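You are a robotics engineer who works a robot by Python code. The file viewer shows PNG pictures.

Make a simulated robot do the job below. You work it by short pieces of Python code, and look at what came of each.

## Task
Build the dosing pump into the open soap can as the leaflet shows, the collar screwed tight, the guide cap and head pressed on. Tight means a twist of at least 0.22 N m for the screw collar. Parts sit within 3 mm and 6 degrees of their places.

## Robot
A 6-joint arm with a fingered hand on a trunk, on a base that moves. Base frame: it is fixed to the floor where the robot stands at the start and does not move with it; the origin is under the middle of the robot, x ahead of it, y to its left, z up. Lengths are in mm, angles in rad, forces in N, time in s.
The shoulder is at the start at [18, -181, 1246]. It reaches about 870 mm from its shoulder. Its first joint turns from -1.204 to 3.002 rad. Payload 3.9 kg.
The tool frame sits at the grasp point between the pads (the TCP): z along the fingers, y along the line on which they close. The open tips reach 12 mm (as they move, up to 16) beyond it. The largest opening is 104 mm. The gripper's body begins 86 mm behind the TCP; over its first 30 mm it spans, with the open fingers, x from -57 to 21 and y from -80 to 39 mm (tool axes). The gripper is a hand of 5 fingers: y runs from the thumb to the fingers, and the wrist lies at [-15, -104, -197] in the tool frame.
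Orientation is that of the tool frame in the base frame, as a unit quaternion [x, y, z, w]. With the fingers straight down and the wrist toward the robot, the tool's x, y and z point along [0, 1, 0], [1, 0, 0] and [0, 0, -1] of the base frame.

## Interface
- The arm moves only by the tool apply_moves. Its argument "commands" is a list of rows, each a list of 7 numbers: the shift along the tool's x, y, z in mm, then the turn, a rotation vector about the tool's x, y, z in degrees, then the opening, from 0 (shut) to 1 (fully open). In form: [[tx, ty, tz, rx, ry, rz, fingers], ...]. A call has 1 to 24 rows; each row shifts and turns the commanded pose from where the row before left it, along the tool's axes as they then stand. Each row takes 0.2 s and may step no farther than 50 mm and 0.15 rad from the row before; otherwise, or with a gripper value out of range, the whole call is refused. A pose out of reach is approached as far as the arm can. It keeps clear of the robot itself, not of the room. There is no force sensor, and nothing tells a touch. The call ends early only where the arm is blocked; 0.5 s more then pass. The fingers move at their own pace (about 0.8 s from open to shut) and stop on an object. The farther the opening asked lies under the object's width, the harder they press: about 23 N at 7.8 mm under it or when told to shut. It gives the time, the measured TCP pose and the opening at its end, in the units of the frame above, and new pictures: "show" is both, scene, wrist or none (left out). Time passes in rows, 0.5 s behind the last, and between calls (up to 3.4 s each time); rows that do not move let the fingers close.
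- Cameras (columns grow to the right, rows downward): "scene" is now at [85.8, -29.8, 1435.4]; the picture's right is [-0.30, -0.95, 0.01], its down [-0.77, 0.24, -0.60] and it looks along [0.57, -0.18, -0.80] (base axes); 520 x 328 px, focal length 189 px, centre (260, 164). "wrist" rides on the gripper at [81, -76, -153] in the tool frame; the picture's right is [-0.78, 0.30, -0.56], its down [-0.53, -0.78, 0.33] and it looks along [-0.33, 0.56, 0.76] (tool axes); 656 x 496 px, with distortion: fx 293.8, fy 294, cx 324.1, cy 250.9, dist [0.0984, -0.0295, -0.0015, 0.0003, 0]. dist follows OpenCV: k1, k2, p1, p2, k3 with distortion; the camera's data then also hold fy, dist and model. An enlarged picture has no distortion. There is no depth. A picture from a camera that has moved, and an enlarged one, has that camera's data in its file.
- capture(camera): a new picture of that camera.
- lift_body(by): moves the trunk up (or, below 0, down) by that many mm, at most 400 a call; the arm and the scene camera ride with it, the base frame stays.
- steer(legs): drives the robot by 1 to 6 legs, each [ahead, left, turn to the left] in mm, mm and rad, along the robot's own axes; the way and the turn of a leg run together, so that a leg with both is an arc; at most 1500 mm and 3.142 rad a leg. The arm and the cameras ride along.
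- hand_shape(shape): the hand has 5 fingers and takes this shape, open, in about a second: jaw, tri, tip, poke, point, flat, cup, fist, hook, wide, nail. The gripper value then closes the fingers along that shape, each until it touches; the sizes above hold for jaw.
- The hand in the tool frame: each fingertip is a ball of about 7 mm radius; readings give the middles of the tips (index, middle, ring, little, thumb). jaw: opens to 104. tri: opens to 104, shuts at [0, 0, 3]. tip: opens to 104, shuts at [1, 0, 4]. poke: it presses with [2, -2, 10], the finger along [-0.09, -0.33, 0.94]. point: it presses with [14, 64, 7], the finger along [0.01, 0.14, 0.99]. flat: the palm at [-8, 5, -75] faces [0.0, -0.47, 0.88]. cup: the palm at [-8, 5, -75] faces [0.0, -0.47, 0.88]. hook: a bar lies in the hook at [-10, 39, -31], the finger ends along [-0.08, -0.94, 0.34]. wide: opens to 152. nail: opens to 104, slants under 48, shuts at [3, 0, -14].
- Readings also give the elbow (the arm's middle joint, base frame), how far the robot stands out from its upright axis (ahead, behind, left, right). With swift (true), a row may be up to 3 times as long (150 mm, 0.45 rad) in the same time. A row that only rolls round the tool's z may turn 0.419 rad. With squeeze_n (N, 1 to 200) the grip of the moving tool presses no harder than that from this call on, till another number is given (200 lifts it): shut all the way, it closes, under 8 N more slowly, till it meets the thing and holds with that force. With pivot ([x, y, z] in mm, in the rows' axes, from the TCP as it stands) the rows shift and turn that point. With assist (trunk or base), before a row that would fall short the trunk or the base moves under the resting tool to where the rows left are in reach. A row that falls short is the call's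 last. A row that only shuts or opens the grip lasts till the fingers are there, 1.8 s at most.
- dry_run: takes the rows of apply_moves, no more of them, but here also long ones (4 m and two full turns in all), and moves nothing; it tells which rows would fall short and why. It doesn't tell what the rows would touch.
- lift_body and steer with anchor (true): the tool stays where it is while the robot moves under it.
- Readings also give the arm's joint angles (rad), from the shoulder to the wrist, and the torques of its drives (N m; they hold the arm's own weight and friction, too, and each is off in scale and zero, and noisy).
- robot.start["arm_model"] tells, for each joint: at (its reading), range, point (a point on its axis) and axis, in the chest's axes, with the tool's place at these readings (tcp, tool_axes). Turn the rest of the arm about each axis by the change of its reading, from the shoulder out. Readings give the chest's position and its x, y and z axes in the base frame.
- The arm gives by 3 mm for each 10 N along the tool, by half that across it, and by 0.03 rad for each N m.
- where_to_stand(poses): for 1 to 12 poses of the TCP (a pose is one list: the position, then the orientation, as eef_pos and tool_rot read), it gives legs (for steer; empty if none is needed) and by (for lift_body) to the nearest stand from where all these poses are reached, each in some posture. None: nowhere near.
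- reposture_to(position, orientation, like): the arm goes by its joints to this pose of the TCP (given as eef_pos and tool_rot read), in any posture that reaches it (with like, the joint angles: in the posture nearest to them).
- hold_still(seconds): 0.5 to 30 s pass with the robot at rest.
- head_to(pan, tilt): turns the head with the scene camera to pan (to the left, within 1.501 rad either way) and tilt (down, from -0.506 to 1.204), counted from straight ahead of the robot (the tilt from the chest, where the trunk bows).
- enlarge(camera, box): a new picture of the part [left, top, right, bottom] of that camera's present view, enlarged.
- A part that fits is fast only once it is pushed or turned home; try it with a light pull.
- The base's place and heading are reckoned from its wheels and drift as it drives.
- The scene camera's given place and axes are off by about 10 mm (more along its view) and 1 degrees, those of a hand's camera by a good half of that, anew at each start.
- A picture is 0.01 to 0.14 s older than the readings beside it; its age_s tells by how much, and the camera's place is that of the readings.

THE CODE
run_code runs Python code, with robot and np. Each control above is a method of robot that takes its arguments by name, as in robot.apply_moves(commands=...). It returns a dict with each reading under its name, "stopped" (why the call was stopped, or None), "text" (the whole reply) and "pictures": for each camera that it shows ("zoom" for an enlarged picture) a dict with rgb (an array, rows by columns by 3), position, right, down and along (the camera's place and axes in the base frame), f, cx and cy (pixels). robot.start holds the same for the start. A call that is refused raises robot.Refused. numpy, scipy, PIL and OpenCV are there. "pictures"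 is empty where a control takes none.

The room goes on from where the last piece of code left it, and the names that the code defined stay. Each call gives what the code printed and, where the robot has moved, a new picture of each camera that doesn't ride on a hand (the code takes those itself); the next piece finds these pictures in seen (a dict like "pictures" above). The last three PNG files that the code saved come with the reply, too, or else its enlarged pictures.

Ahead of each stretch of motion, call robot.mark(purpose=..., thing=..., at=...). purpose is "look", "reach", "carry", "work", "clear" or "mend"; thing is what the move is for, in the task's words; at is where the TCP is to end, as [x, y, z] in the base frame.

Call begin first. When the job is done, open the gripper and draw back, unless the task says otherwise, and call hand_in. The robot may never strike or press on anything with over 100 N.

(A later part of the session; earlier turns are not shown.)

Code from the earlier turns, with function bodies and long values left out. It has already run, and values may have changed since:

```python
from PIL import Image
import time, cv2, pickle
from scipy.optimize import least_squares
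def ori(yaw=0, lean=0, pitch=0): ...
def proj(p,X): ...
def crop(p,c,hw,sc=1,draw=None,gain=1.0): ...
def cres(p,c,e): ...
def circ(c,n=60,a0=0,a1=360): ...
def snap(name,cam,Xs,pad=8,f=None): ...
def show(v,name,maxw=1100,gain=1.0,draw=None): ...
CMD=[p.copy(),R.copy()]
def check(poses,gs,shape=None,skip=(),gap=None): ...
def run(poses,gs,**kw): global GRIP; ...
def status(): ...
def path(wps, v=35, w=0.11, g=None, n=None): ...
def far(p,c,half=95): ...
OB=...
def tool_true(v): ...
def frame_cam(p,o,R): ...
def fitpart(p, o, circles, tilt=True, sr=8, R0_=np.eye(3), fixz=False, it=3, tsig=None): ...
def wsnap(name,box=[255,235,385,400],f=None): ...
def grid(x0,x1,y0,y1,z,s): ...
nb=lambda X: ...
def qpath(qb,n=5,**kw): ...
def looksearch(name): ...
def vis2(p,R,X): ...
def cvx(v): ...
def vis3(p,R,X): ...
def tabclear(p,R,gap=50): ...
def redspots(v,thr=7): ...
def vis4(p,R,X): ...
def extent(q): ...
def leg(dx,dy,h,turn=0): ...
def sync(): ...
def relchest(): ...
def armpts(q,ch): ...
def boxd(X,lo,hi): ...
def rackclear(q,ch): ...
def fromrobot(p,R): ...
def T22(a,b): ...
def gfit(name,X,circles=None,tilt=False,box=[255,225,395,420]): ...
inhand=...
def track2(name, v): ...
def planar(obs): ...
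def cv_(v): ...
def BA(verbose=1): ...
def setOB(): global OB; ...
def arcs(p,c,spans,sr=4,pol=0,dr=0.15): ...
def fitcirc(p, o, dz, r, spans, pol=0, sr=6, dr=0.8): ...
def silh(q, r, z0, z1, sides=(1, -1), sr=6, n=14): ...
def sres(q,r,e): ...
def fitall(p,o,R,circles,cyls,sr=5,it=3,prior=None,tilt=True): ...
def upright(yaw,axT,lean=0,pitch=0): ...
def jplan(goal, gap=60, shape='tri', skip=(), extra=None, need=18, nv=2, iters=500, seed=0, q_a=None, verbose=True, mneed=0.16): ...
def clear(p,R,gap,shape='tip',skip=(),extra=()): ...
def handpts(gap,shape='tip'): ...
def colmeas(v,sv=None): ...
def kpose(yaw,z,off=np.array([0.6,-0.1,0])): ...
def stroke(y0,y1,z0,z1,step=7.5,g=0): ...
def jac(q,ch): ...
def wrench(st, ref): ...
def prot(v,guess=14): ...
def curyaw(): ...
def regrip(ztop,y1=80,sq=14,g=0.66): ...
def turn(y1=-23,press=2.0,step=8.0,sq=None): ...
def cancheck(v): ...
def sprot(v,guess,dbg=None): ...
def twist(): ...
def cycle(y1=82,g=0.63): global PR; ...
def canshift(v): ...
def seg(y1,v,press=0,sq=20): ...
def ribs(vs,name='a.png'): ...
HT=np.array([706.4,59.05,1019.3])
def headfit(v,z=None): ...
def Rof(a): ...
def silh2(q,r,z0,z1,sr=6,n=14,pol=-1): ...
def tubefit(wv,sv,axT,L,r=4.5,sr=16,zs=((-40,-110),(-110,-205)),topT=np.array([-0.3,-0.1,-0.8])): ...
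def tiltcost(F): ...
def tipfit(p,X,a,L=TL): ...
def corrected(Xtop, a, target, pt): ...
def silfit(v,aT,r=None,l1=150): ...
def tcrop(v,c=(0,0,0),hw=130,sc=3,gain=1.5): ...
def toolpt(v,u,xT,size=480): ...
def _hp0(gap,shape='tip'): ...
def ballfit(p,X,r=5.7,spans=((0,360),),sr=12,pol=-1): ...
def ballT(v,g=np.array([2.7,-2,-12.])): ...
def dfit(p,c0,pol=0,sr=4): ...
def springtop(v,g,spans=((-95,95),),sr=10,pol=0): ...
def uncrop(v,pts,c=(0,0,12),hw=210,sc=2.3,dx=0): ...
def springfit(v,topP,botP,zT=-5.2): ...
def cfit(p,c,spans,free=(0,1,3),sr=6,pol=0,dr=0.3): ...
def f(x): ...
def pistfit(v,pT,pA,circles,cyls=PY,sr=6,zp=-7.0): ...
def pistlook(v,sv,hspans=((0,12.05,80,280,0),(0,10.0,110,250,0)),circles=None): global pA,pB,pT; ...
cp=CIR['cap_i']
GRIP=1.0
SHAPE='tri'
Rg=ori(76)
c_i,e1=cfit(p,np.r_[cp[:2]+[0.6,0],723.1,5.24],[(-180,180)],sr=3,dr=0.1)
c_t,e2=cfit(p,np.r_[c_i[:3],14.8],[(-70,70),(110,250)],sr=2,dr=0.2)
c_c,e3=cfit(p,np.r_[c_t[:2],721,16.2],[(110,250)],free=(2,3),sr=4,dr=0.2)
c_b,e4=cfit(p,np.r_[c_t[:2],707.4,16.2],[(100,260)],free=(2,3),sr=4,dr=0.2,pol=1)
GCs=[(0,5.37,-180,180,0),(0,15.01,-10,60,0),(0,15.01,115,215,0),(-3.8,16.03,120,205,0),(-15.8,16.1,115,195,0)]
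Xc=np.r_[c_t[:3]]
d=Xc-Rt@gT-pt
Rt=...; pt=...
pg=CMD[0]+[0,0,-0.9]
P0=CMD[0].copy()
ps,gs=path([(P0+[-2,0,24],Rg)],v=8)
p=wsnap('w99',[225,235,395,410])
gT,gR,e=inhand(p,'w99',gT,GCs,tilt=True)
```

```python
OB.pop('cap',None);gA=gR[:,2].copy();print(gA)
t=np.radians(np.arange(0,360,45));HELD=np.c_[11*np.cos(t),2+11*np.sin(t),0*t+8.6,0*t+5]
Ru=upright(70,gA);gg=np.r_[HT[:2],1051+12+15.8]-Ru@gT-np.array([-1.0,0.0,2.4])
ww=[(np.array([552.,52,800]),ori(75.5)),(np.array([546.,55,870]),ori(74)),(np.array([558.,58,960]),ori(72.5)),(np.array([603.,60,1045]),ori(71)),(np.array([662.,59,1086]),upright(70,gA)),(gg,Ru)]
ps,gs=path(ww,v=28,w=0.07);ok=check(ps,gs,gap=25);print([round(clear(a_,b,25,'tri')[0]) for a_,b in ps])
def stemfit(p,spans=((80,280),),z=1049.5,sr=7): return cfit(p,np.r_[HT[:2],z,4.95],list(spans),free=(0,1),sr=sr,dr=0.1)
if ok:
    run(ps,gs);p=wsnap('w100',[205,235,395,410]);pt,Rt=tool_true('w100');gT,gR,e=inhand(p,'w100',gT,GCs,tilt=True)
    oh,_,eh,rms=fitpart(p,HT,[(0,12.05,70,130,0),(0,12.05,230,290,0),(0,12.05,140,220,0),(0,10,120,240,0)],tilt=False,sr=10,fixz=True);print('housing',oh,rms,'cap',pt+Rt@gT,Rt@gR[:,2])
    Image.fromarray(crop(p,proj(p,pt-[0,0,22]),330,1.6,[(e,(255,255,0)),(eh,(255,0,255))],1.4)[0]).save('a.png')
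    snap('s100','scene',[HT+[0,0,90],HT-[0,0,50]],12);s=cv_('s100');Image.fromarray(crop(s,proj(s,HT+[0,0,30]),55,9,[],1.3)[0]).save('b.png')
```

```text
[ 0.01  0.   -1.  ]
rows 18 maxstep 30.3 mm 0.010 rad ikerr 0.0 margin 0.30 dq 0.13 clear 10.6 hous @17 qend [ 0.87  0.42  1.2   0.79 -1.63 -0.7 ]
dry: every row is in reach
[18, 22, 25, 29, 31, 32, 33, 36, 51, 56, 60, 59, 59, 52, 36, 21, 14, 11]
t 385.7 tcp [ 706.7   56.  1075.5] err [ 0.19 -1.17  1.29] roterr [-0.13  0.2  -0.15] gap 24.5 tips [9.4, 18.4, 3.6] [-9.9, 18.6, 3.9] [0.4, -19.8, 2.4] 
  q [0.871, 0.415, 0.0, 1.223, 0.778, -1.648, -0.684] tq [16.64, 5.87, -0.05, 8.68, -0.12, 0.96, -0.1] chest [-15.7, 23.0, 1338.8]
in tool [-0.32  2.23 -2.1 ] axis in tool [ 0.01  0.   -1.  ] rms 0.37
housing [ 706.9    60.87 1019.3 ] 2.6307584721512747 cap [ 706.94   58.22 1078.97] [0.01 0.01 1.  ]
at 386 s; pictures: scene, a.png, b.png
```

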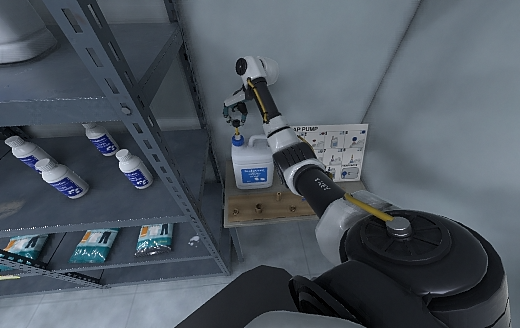

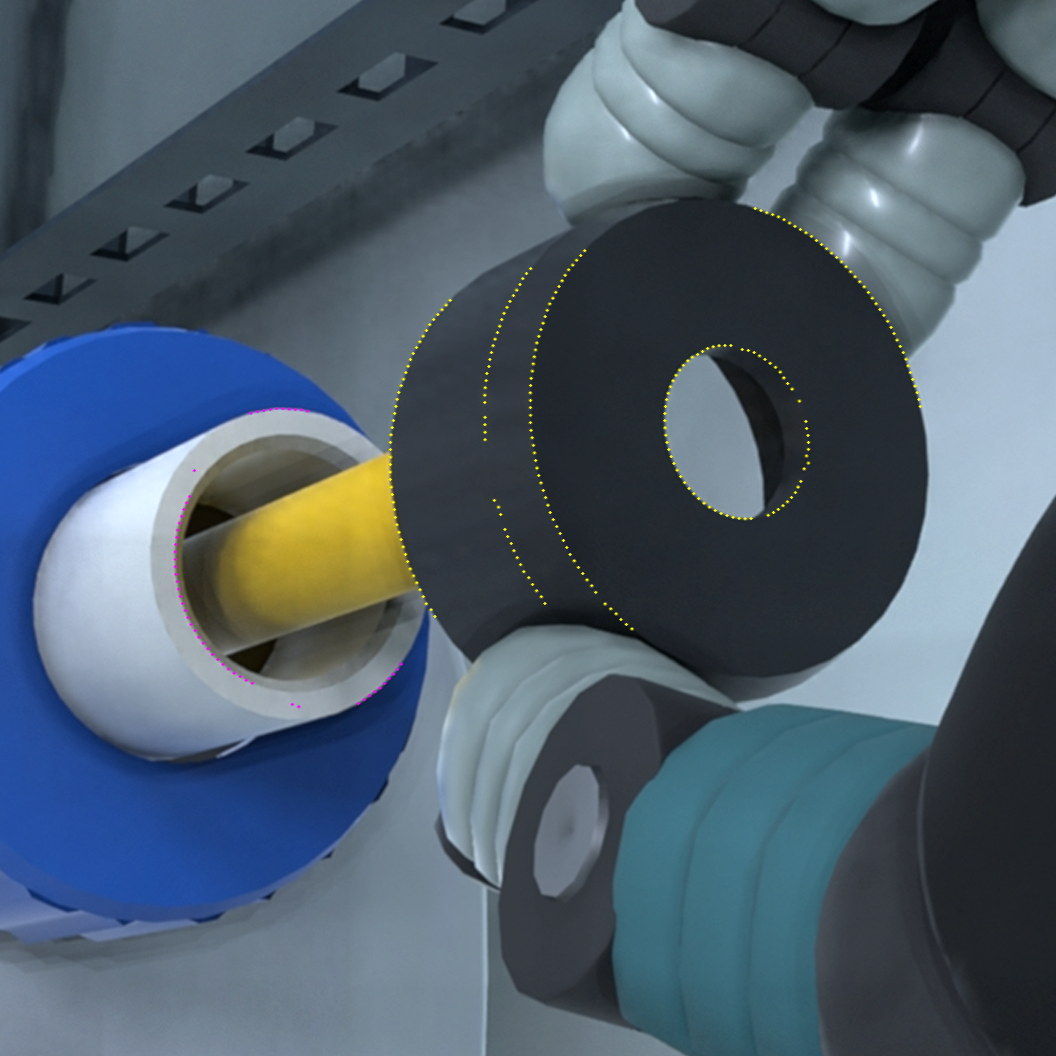

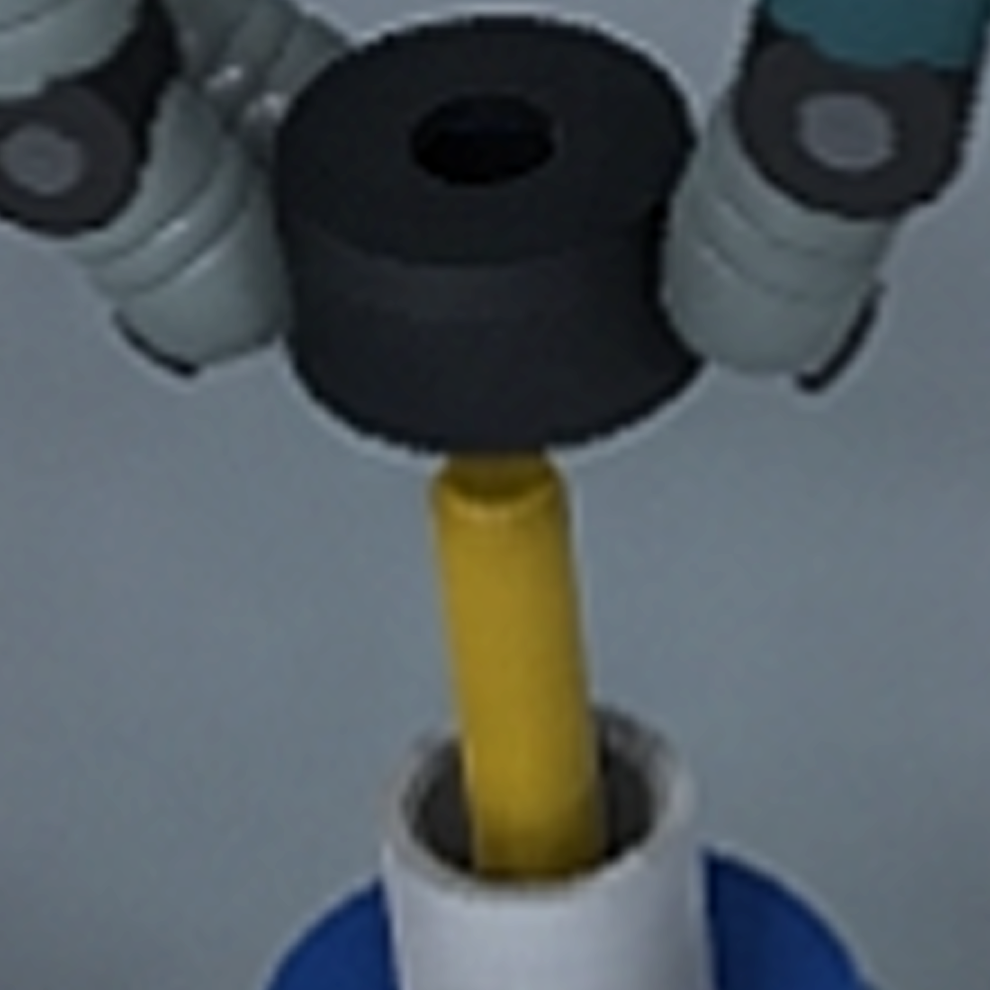

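```python
def housfit(p,g=None,spec=((0,12.05,55,95,-1),(0,12.05,265,305,-1),(0,10.0,115,245,1)),sr=10):
    oh=HT if g is None else g
    for s_ in (sr,3): oh,_,eh,rms=fitpart(p,oh,list(spec),tilt=False,sr=s_,fixz=True)
    print('housing',oh,'rms %.2f'%rms,len(eh));return oh,eh
oh,eh=housfit(p);Xc=pt+Rt@gT;print('offset',oh-Xc)
oh95,_=housfit(cv_('w95'),np.array([707.7,60.7,1019.3]),sr=3)
Image.fromarray(crop(p,proj(p,HT),140,3.5,[(eh,(255,0,255)),(proj(p,circ(np.r_[oh,12.05])),(0,255,0))],1.2)[0]).save('a.png')
```

```text
housing [ 704.94   59.88 1019.3 ] rms 0.10 75
offset [ -2.     1.66 -59.67]
housing [ 707.69   60.72 1019.3 ] rms 0.51 74
at 386 s; pictures: a.png
```

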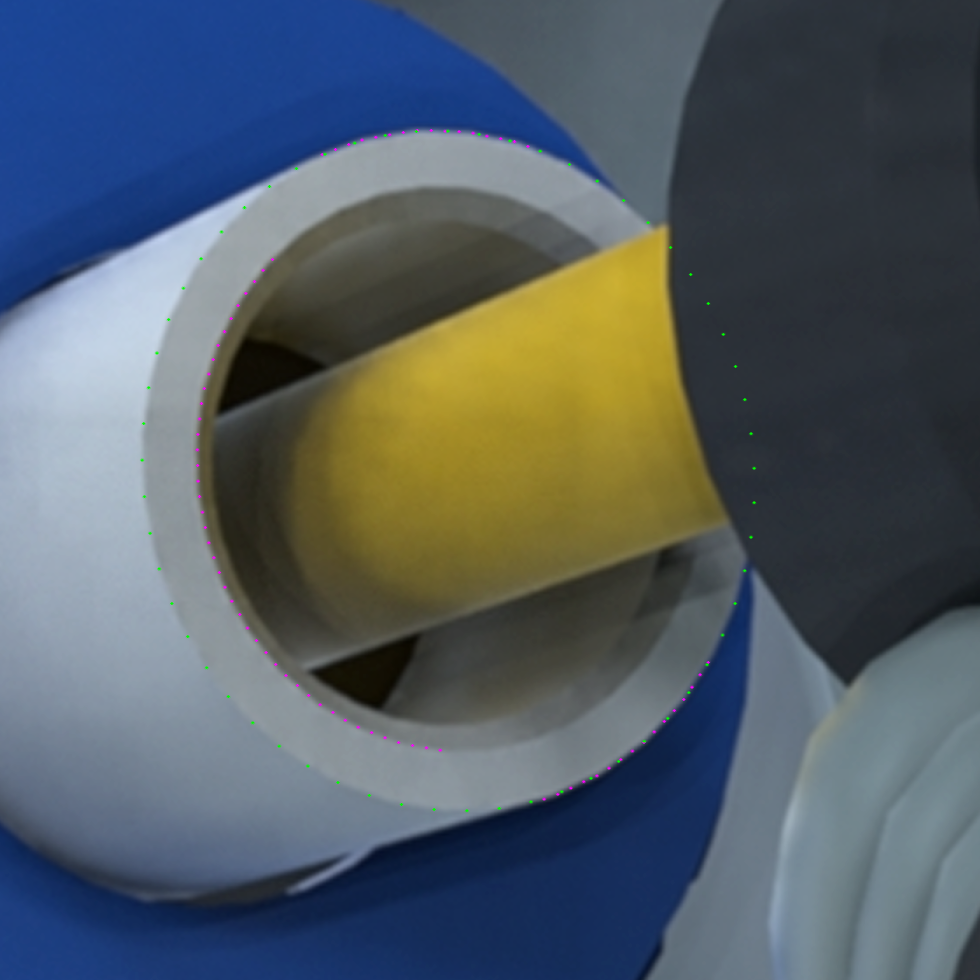

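```python
d=np.array([-2.0,1.6,-22.5]);c0=CMD[0].copy()
run([(c0+d*[a,a,b],Ru) for a,b in ((0.45,0.1),(0.85,0.3),(1,0.55),(1,0.78),(1,0.93),(1,1))],[0]*6)
p=wsnap('w101',[205,235,395,410]);pt,Rt=tool_true('w101');gT,gR,e=inhand(p,'w101',gT,GCs[1:],tilt=True)
oh,eh=housfit(p,spec=((0,12.05,80,100,-1),(0,12.05,255,280,-1),(0,10.0,125,235,1)));Xc=pt+Rt@gT;print('cap',Xc,'offset',oh-Xc)
Image.fromarray(crop(p,proj(p,pt-[0,0,14]),270,1.9,[(e,(255,255,0)),(eh,(255,0,255))],1.4)[0]).save('a.png')
snap('s101','scene',[HT+[0,0,90],HT-[0,0,50]],12);s=cv_('s101');Image.fromarray(crop(s,proj(s,HT+[0,0,20]),55,9,[],1.3)[0]).save('b.png')
```

```text
t 387.5 tcp [ 704.5   57.6 1054.3] err [-0.01 -1.17  2.59] roterr [-0.27  0.11 -0.15] gap 24.5 tips [9.4, 18.4, 3.6] [-9.9, 18.6, 3.9] [0.4, -19.8, 2.4] 
  q [0.833, 0.407, 0.0, 1.22, 0.775, -1.607, -0.7] tq [16.71, 6.87, -0.27, 8.74, -0.01, 0.73, -0.11] chest [-15.7, 23.0, 1338.8]
in tool [-0.3   2.22 -2.15] axis in tool [ 0.01  0.01 -1.  ] rms 0.26
housing [ 705.2    58.86 1019.3 ] rms 1.32 54
cap [ 705.17   59.17 1055.28] offset [  0.03  -0.31 -35.98]
at 388 s; pictures: scene, a.png, b.png
```

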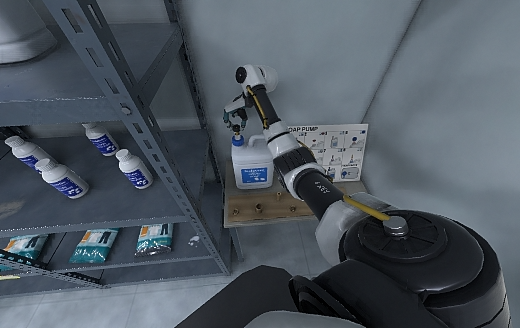

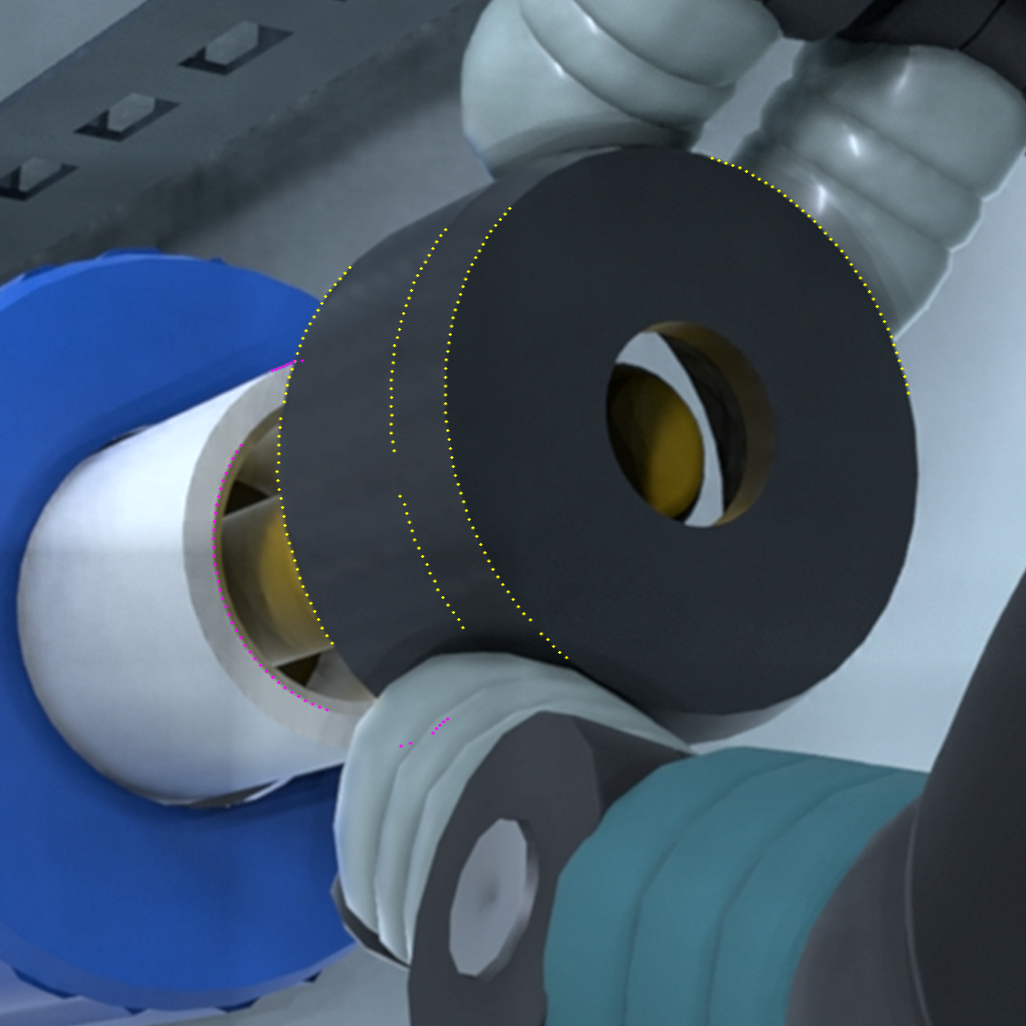

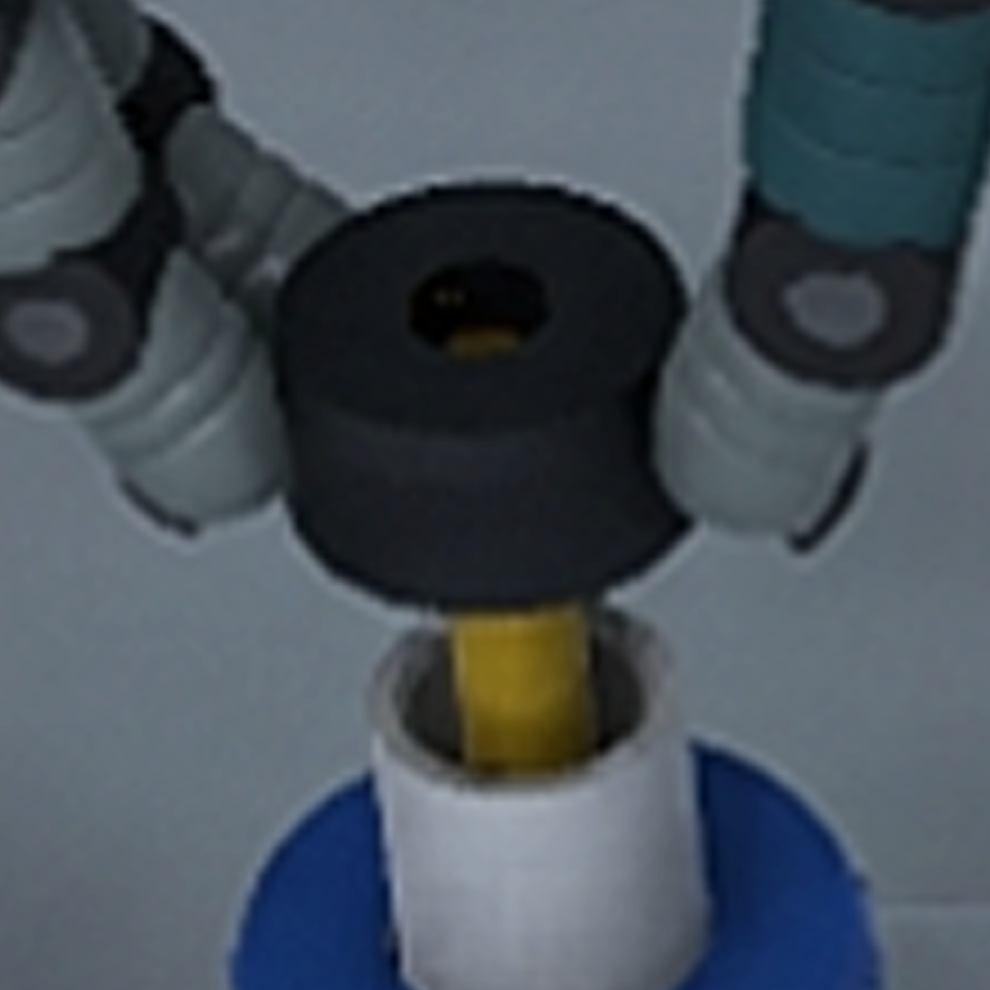

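```python
c0=CMD[0].copy()
run([(c0+[0,-0.2,z],Ru) for z in (-1,-2.5,-4,-6,-9,-13,-16.5,-18)],[0]*8)
p=wsnap('w102',[205,235,395,410]);pt,Rt=tool_true('w102');gT,gR,e=inhand(p,'w102',gT,[(0,15.01,-10,20,0)]+GCs[2:],tilt=True);Xc=pt+Rt@gT;print('cap',Xc,Rt@gR[:,2])
cs,es=cfit(p,np.r_[HT[:2],1049.5,4.95],[(80,280)],free=(0,1),sr=12,dr=0.1)
Image.fromarray(crop(p,proj(p,pt-[0,0,10]),270,1.9,[(e,(255,255,0)),(es,(255,0,255))],1.4)[0]).save('a.png')
snap('s102','scene',[HT+[0,0,90],HT-[0,0,50]],12);s=cv_('s102');Image.fromarray(crop(s,proj(s,HT+[0,0,10]),55,9,[],1.3)[0]).save('b.png')
```

```text
t 389.4 tcp [ 703.    57.3 1036.6] err [-1.51 -1.27  2.89] roterr [-0.27  0.11 -0.15] gap 24.5 tips [9.4, 18.4, 3.6] [-9.9, 18.6, 3.9] [0.4, -19.8, 2.4] 
  q [0.805, 0.403, 0.0, 1.211, 0.777, -1.576, -0.714] tq [16.6, 6.69, -0.1, 8.48, -0.1, 0.99, -0.16] chest [-15.7, 23.0, 1338.8]
in tool [-0.36  2.3  -2.01] axis in tool [ 0.01  0.01 -1.  ] rms 0.22
cap [ 703.23   61.03 1039.42] [0.   0.01 1.  ]
[ 704.35   59.5  1049.5     4.95] rms 0.75 16
at 389 s; pictures: scene, a.png, b.png
```

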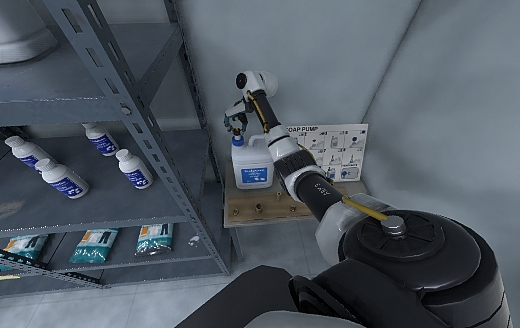

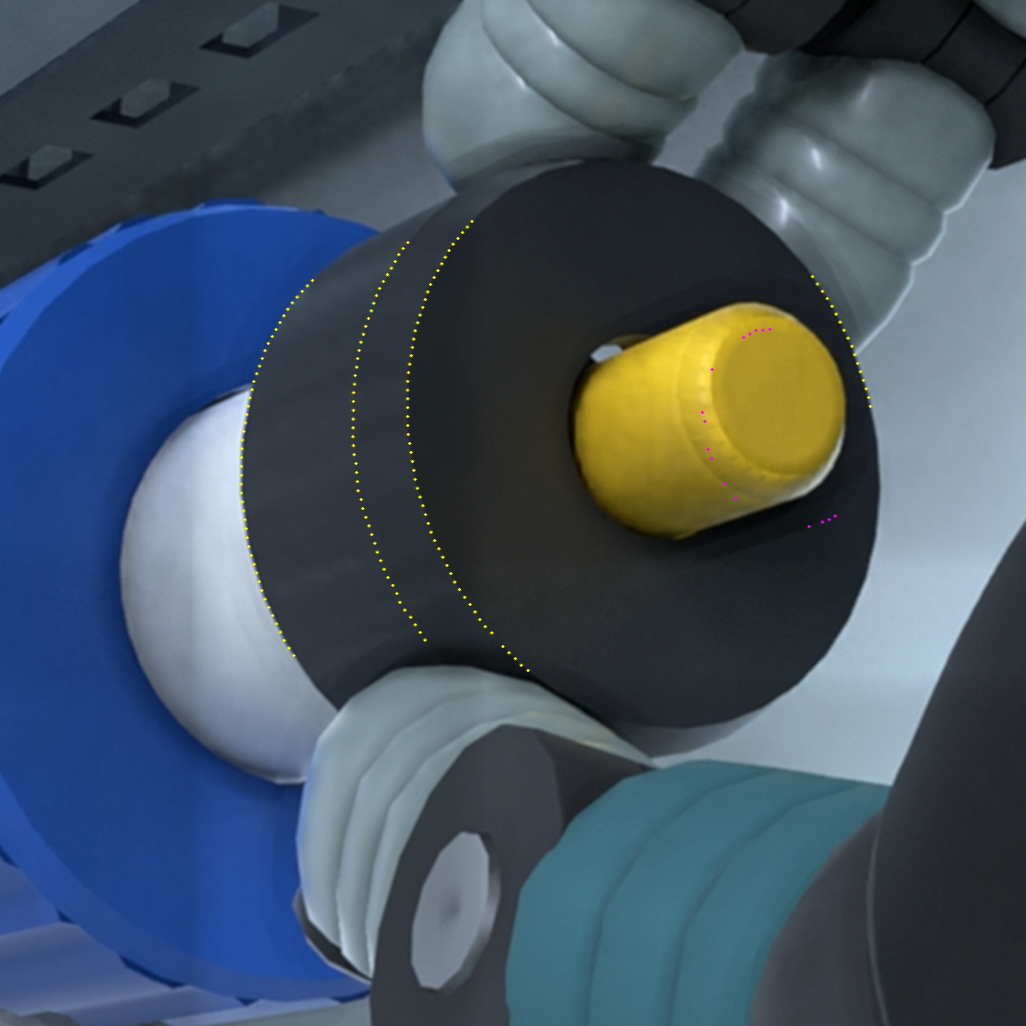

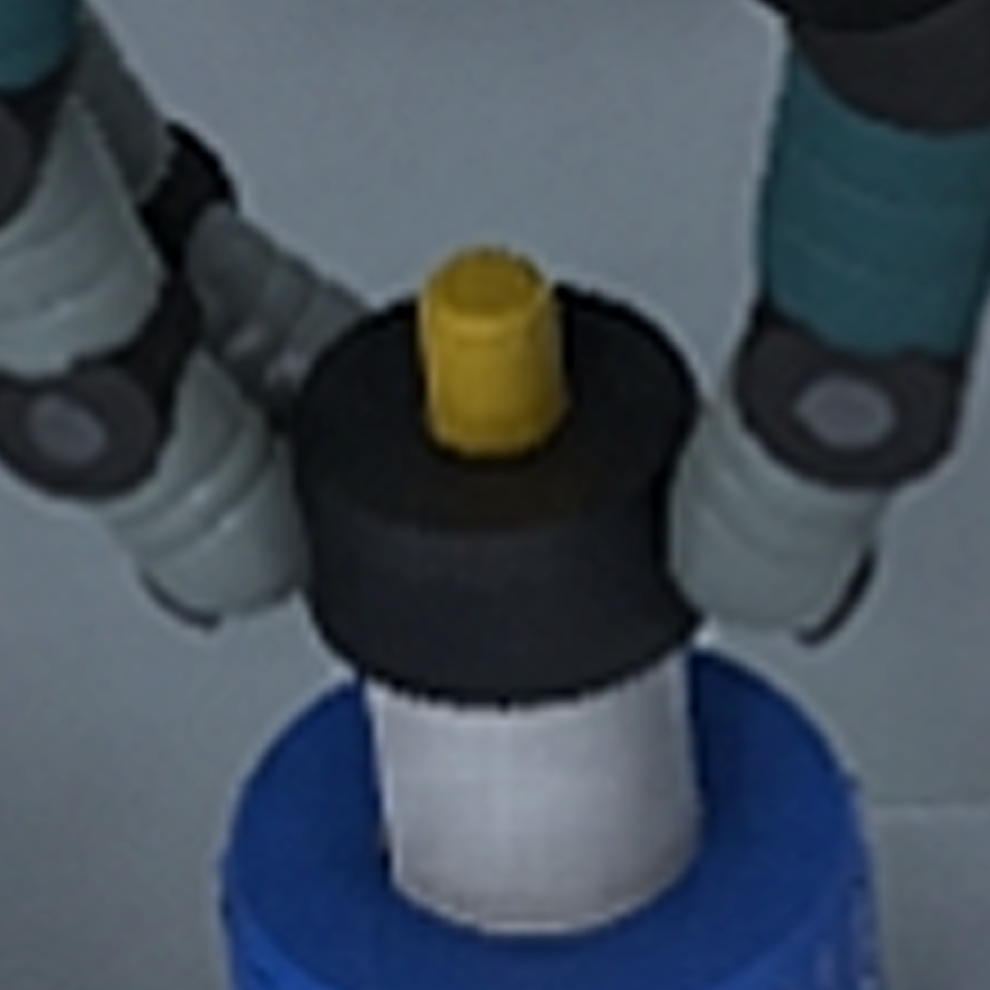

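```python
q=cv_('w100');o100=np.array([704.94,59.88,1019.3])
cj,_=cfit(q,np.r_[o100[:2],995,12.4],[(100,260)],free=(2,3),sr=5,dr=0.2,pol=-1)
cr,_=cfit(q,np.r_[o100[:2],995,23.3],[(55,85),(250,300)],free=(0,1,3),sr=8,dr=0.4)
JS=[(cj[2]-1019.3,cj[3],105,255,-1)]
def housfit2(v,g):
    q=cv_(v);X,R,e,rms=fitall(q,g,np.eye(3),JS,[(12.05,-14,-21,(1,-1))],sr=8,tilt=False,prior=lambda o,R:(o[2]-1019.3)*40);print(v,X,'rms %.2f'%rms);return X,e
for v,g in (('w100',o100),('w101',np.array([705.2,58.9,1019.3])),('w102',np.array([704.2,60,1019.3]))): X,e2=housfit2(v,g)
print('cap top',Xc,'cap bottom',Xc-Rt@gR[:,2]*15.8,'offset',X-(Xc-Rt@gR[:,2]*15.8))
Image.fromarray(crop(p,proj(p,HT-[0,0,10]),200,2.5,[(e2,(255,0,255))],1.3)[0]).save('a.png')
s=cv_('s102');cc,e3=cfit(s,np.r_[HT[:2],1023,16.1],[(105,255)],free=(0,1),sr=5,dr=0.1,pol=1);cj2,e4=cfit(s,np.r_[HT[:2],cj[2:]],[(115,245)],free=(0,1),sr=5,dr=0.1,pol=-1);print(cj2[:2]-cc[:2])
```

```text
[704.94  59.88 995.12  12.1 ] rms 0.22 48
[705.62  60.16 995.    24.22] rms 0.67 58
w100 [ 704.95   59.92 1019.3 ] rms 0.43
w101 [ 705.33   58.84 1019.31] rms 0.43
w102 [ 705.75   61.46 1019.31] rms 0.79
cap top [ 703.23   61.03 1039.42] cap bottom [ 703.18   60.93 1023.62] offset [ 2.57  0.53 -4.31]
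[ 706.36   58.76 1023.     16.1 ] rms 0.19 15
[708.18  59.17 995.12  12.1 ] rms 0.13 16
[1.82 0.41]
at 389 s; pictures: a.png
```

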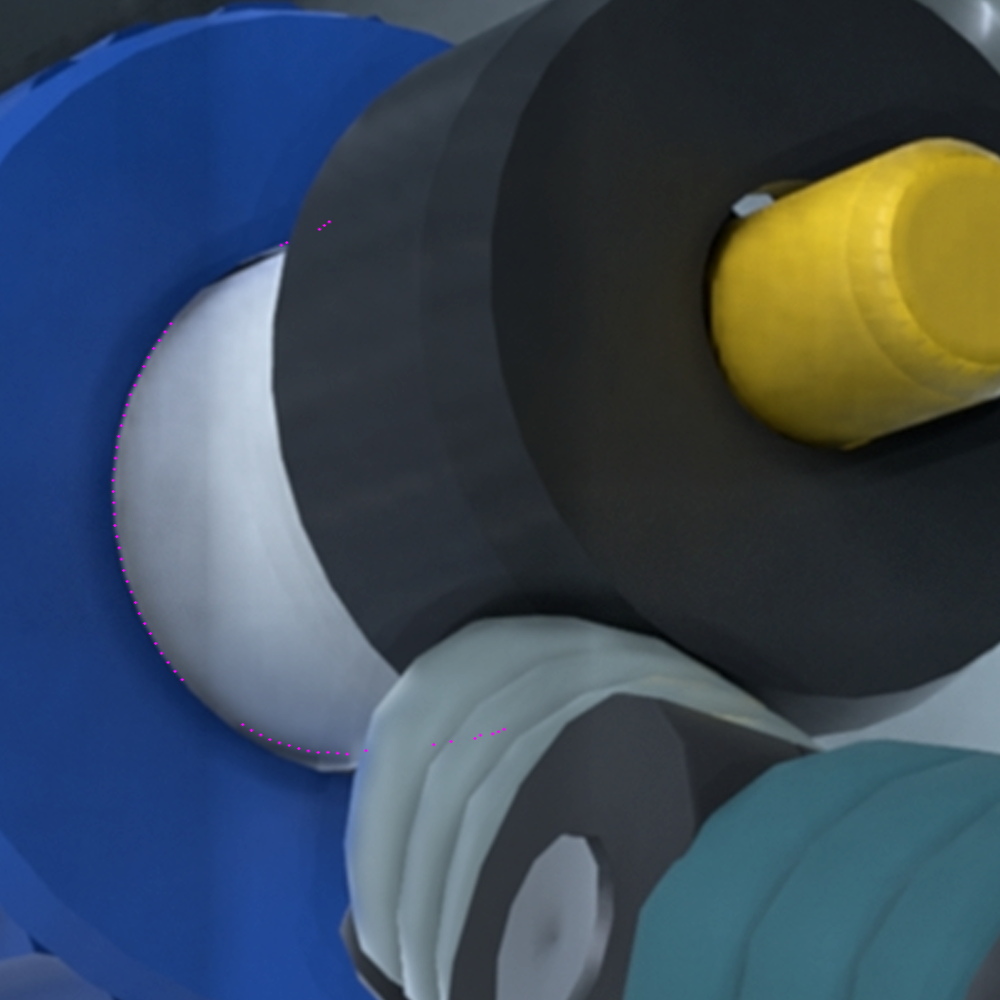

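```python
status()
print(CMD[0], GRIP, SHAPE)
```

```text
t 389.4 tcp [ 703.    57.3 1036.6] err [-1.51 -1.27  2.89] roterr [-0.27  0.11 -0.15] gap 24.5 tips [9.4, 18.4, 3.6] [-9.9, 18.6, 3.9] [0.4, -19.8, 2.4] 
  q [0.805, 0.403, 0.0, 1.211, 0.777, -1.576, -0.714] tq [16.6, 6.69, -0.1, 8.48, -0.1, 0.99, -0.16] chest [-15.7, 23.0, 1338.8]
[ 704.51   58.57 1033.71] 0 tri
at 389 s; pictures: none, as the robot has not moved
```

```python
p=wsnap('w103',[205,235,395,410])
print(GCs)
oT,RT_,e=inhand(p,'w103',gT,GCs)
pt,Rt=tool_true('w103');Xc=pt+Rt@oT;print('cap top',Xc,'axis',(Rt@RT_)[:,2])
oh,eh=housfit2('w103',HT)
print('shift',oh[:2]-Xc[:2])
im=crop(p,proj(p,Xc+[0,0,-15]),260,2,[],1.5)[0]
from PIL import Image
Image.fromarray(im).save('a.png')
```

```text
[(0, 5.37, -180, 180, 0), (0, 15.01, -10, 60, 0), (0, 15.01, 115, 215, 0), (-3.8, 16.03, 120, 205, 0), (-15.8, 16.1, 115, 195, 0)]
in tool [-0.25  2.15 -2.29] axis in tool [ 0.01  0.01 -1.  ] rms 0.89
cap top [ 703.08   60.92 1039.7 ] axis [0.   0.01 1.  ]
w103 [ 706.71   60.82 1019.31] rms 0.72
shift [ 3.63 -0.11]
at 389 s; pictures: a.png
```

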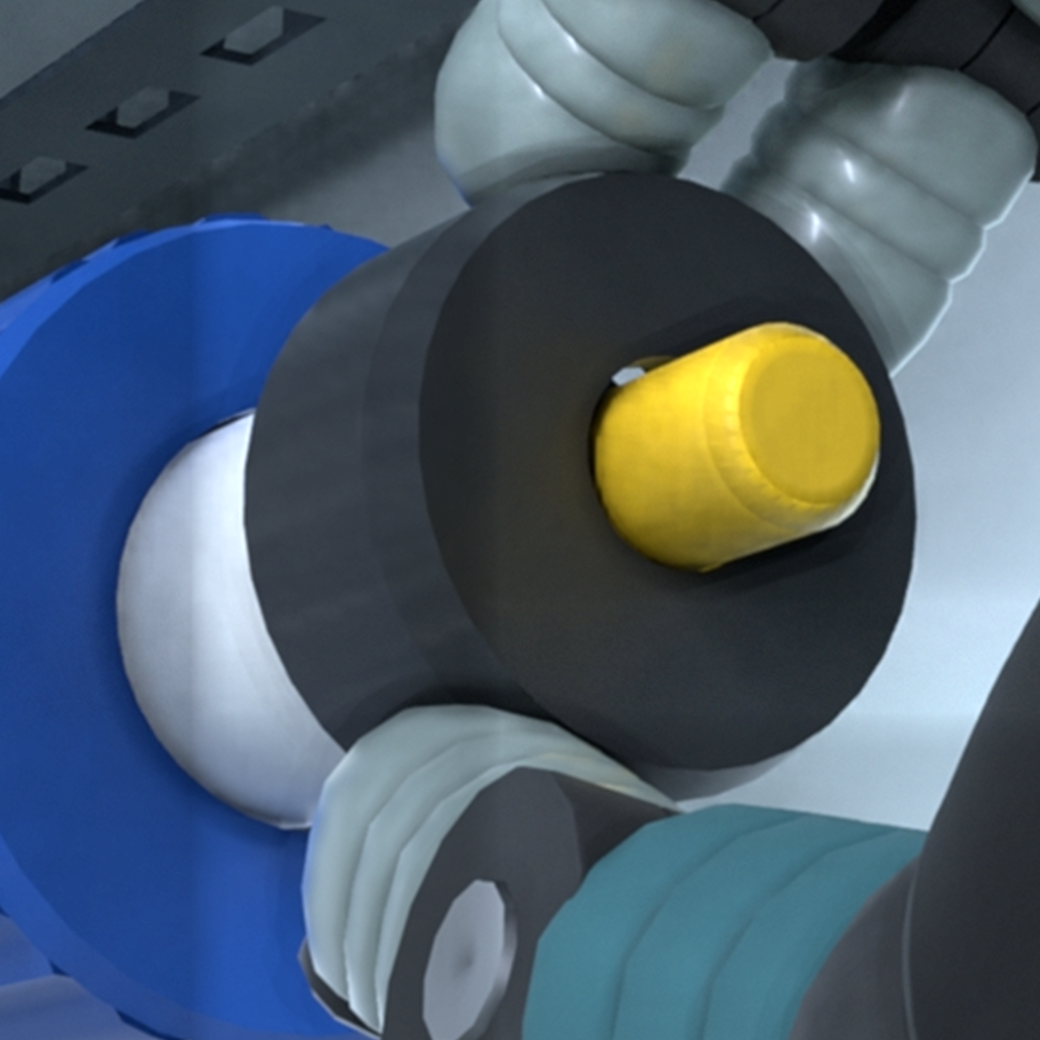

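```python
print(JS)
for v in ['w102','w103']:
    p=cv_(v);pt,Rt=tool_true(v)
    print(v,'tool',pt)
    oT,RT_,e=inhand(p,v,gT,GCs)
    Xc=pt+Rt@oT
    X2,R2,e2,rms=fitall(p,Xc,Rt@RT_,[(0,5.37,90,200,0),(0,15.01,-10,60,0),(0,15.01,115,215,0),(-3.8,16.03,120,205,0),(-15.8,16.1,115,195,0)],[],sr=4)
    print('cap',Xc,X2,R2[:,2],rms)
    oh,eh=housfit2(v,HT)
    im=crop(p,proj(p,Xc+[0,0,-15]),260,2,[(e,(255,0,0)),(eh,(0,255,0))],1.5)[0]
    Image.fromarray(im).save('f_%s.png'%v)
```

```text
[(np.float64(-24.176895219858125), np.float64(12.097773385823329), 105, 255, -1)]
w102 tool [ 702.08   59.   1037.42]
in tool [-0.28  2.18 -2.23] axis in tool [ 0.01  0.01 -1.  ] rms 0.98
cap [ 703.12   60.95 1039.64] [ 703.07   60.91 1039.73] [0.   0.01 1.  ] 0.9065042523621732
w102 [ 706.38   60.8  1019.29] rms 1.03
w103 tool [ 702.08   59.   1037.42]
in tool [-0.25  2.15 -2.29] axis in tool [ 0.01  0.01 -1.  ] rms 0.89
cap [ 703.08   60.92 1039.7 ] [ 703.07   60.91 1039.74] [0.   0.01 1.  ] 0.9039928918959156
w103 [ 706.71   60.82 1019.31] rms 0.72
at 389 s; pictures: f_w102.png, f_w103.png
```

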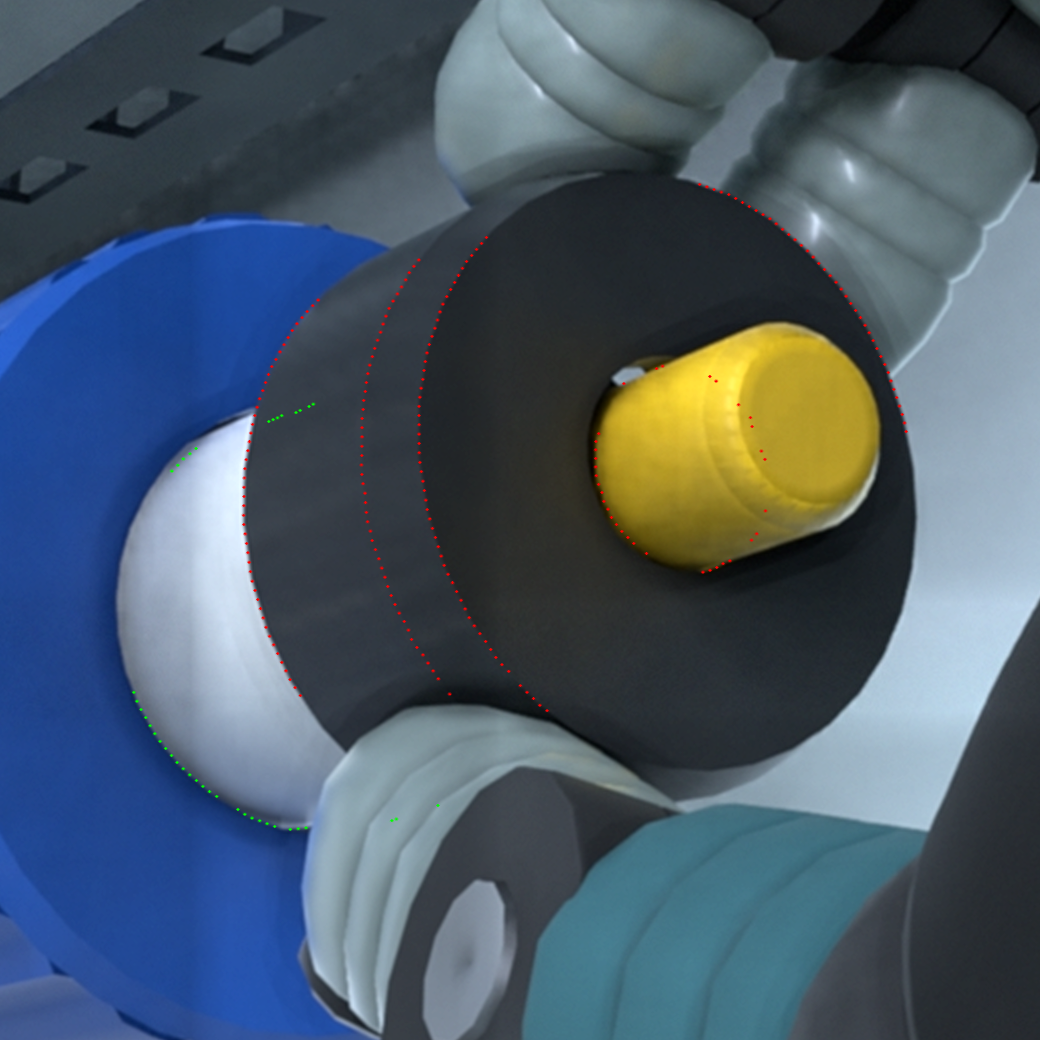

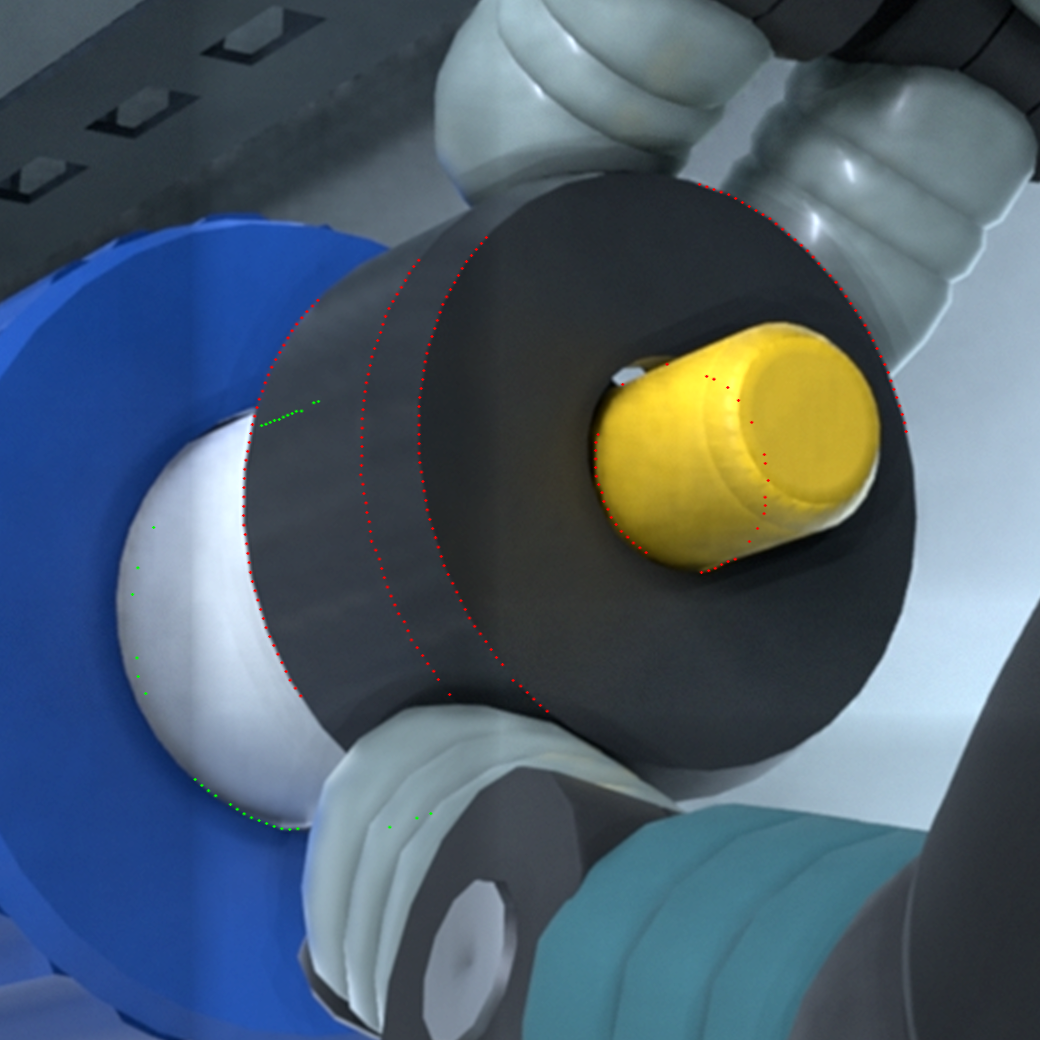

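```python
for v in ['w102','w103']:
    p=cv_(v);pt,Rt=tool_true(v)
    oh=np.array([705.0,61.2,1019.3])
    for sr in (12,4,2):
        oh,_,eh,rms=fitpart(p,oh,[(-24.177,12.098,105,250,-1)],tilt=False,sr=sr,fixz=True)
    print(v,oh,rms,len(eh))
    X2,R2,e2,rms=fitall(p,pt+Rt@gT,np.eye(3),[(0,15.01,-10,60,0),(0,15.01,115,215,0),(-3.8,16.03,120,205,0),(-15.8,16.1,115,195,0)],[],sr=5)
    print('cap',X2,R2[:,2],rms,'shift',oh[:2]-X2[:2])
    im=crop(p,proj(p,X2+[0,0,-15]),260,2,[(e2,(255,0,0)),(eh,(0,255,0))],1.5)[0]
Image.fromarray(im).save('a.png')
```

```text
w102 [ 705.76   61.46 1019.3 ] 0.8813806475935657 46
cap [ 703.23   61.03 1039.42] [0.   0.01 1.  ] 0.09648921724165904 shift [2.53 0.43]
w103 [ 705.76   61.46 1019.3 ] 0.8743741122017865 46
cap [ 703.22   61.02 1039.43] [0.   0.01 1.  ] 0.09933088043695062 shift [2.54 0.44]
at 389 s; pictures: a.png
```

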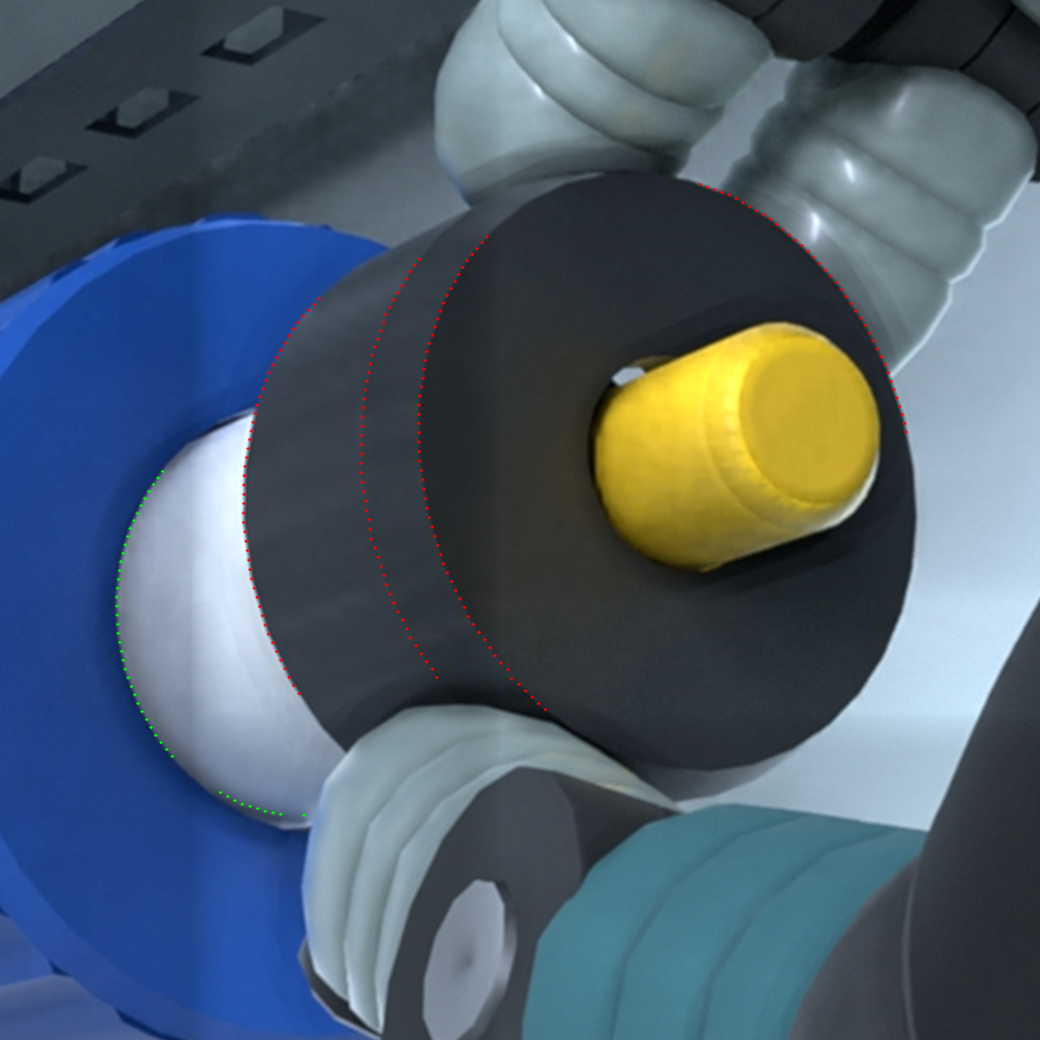

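```python
p=cv_('w103');rgb=cv2.GaussianBlur(p['rgb'].astype(np.float32),(0,0),0.7)
o=np.array([705.5,60.8,1019.3-24.177])
q=frame_cam(p,o,np.eye(3));a0=far(q,np.zeros(4),0)[0]
from scipy.ndimage import map_coordinates
es=[]
for a in np.arange(100,262,3.):
    an=np.radians(a0+a);rs=np.arange(10.5,14,0.05)
    X=o+np.c_[rs*np.cos(an),rs*np.sin(an),0*rs];uv=proj(p,X)
    red=map_coordinates(rgb[...,0],[uv[:,1],uv[:,0]],order=1);blu=map_coordinates(rgb[...,2],[uv[:,1],uv[:,0]],order=1)
    ratio=red/np.maximum(blu,1)
    if ratio[-1]>0.45 or ratio[0]<0.6: continue
    d=np.gradient(red);k=np.argmin(d);es.append(uv[k])
es=np.array(es)
for fr in [(0,1),(0,1,3)]:
    c=np.r_[o,12.098]
    def f(x): cc=c.copy();cc[list(fr)]=x;return cres(p,cc,es)
    s=least_squares(f,c[list(fr)],loss='soft_l1',f_scale=0.4);print(s.x,np.sqrt(np.mean(s.fun**2)),len(es))
im=crop(p,proj(p,X2+[0,0,-15]),260,2,[(es,(0,255,0))],1.5)[0];Image.fromarray(im).save('a.png')
print(stemfit(p))
```

```text
[705.74  61.28] 1.0977042938385895 51
[706.17  61.38  12.47] 0.5860825100507459 51
[ 704.7    59.65 1049.5     4.95] rms 0.53 23
(array([ 704.7 ,   59.65, 1049.5 ,    4.95]), array([[792.73, 366.42],
       [788.96, 366.37],
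       [784.92, 366.07],
       [781.1 , 367.1 ],
       [777.47, 368.75],
       [774.3 , 371.25],
       [771.49, 374.18],
       [768.9 , 377.33],
       [757.83, 396.24],
       [758.36, 401.11],
       [757.21, 420.55],
       [758.91, 425.34],
       [764.12, 439.44],
       [767.17, 443.44],
       [772.47, 451.58],
       [779.21, 458.17],
       [782.08, 461.86],
       [790.17, 465.7 ],
       [812.95, 468.32],
       [816.3 , 467.31],
       [819.61, 466.4 ],
       [822.33, 464.2 ],
       [825.1 , 462.33]]))
at 389 s; pictures: a.png
```

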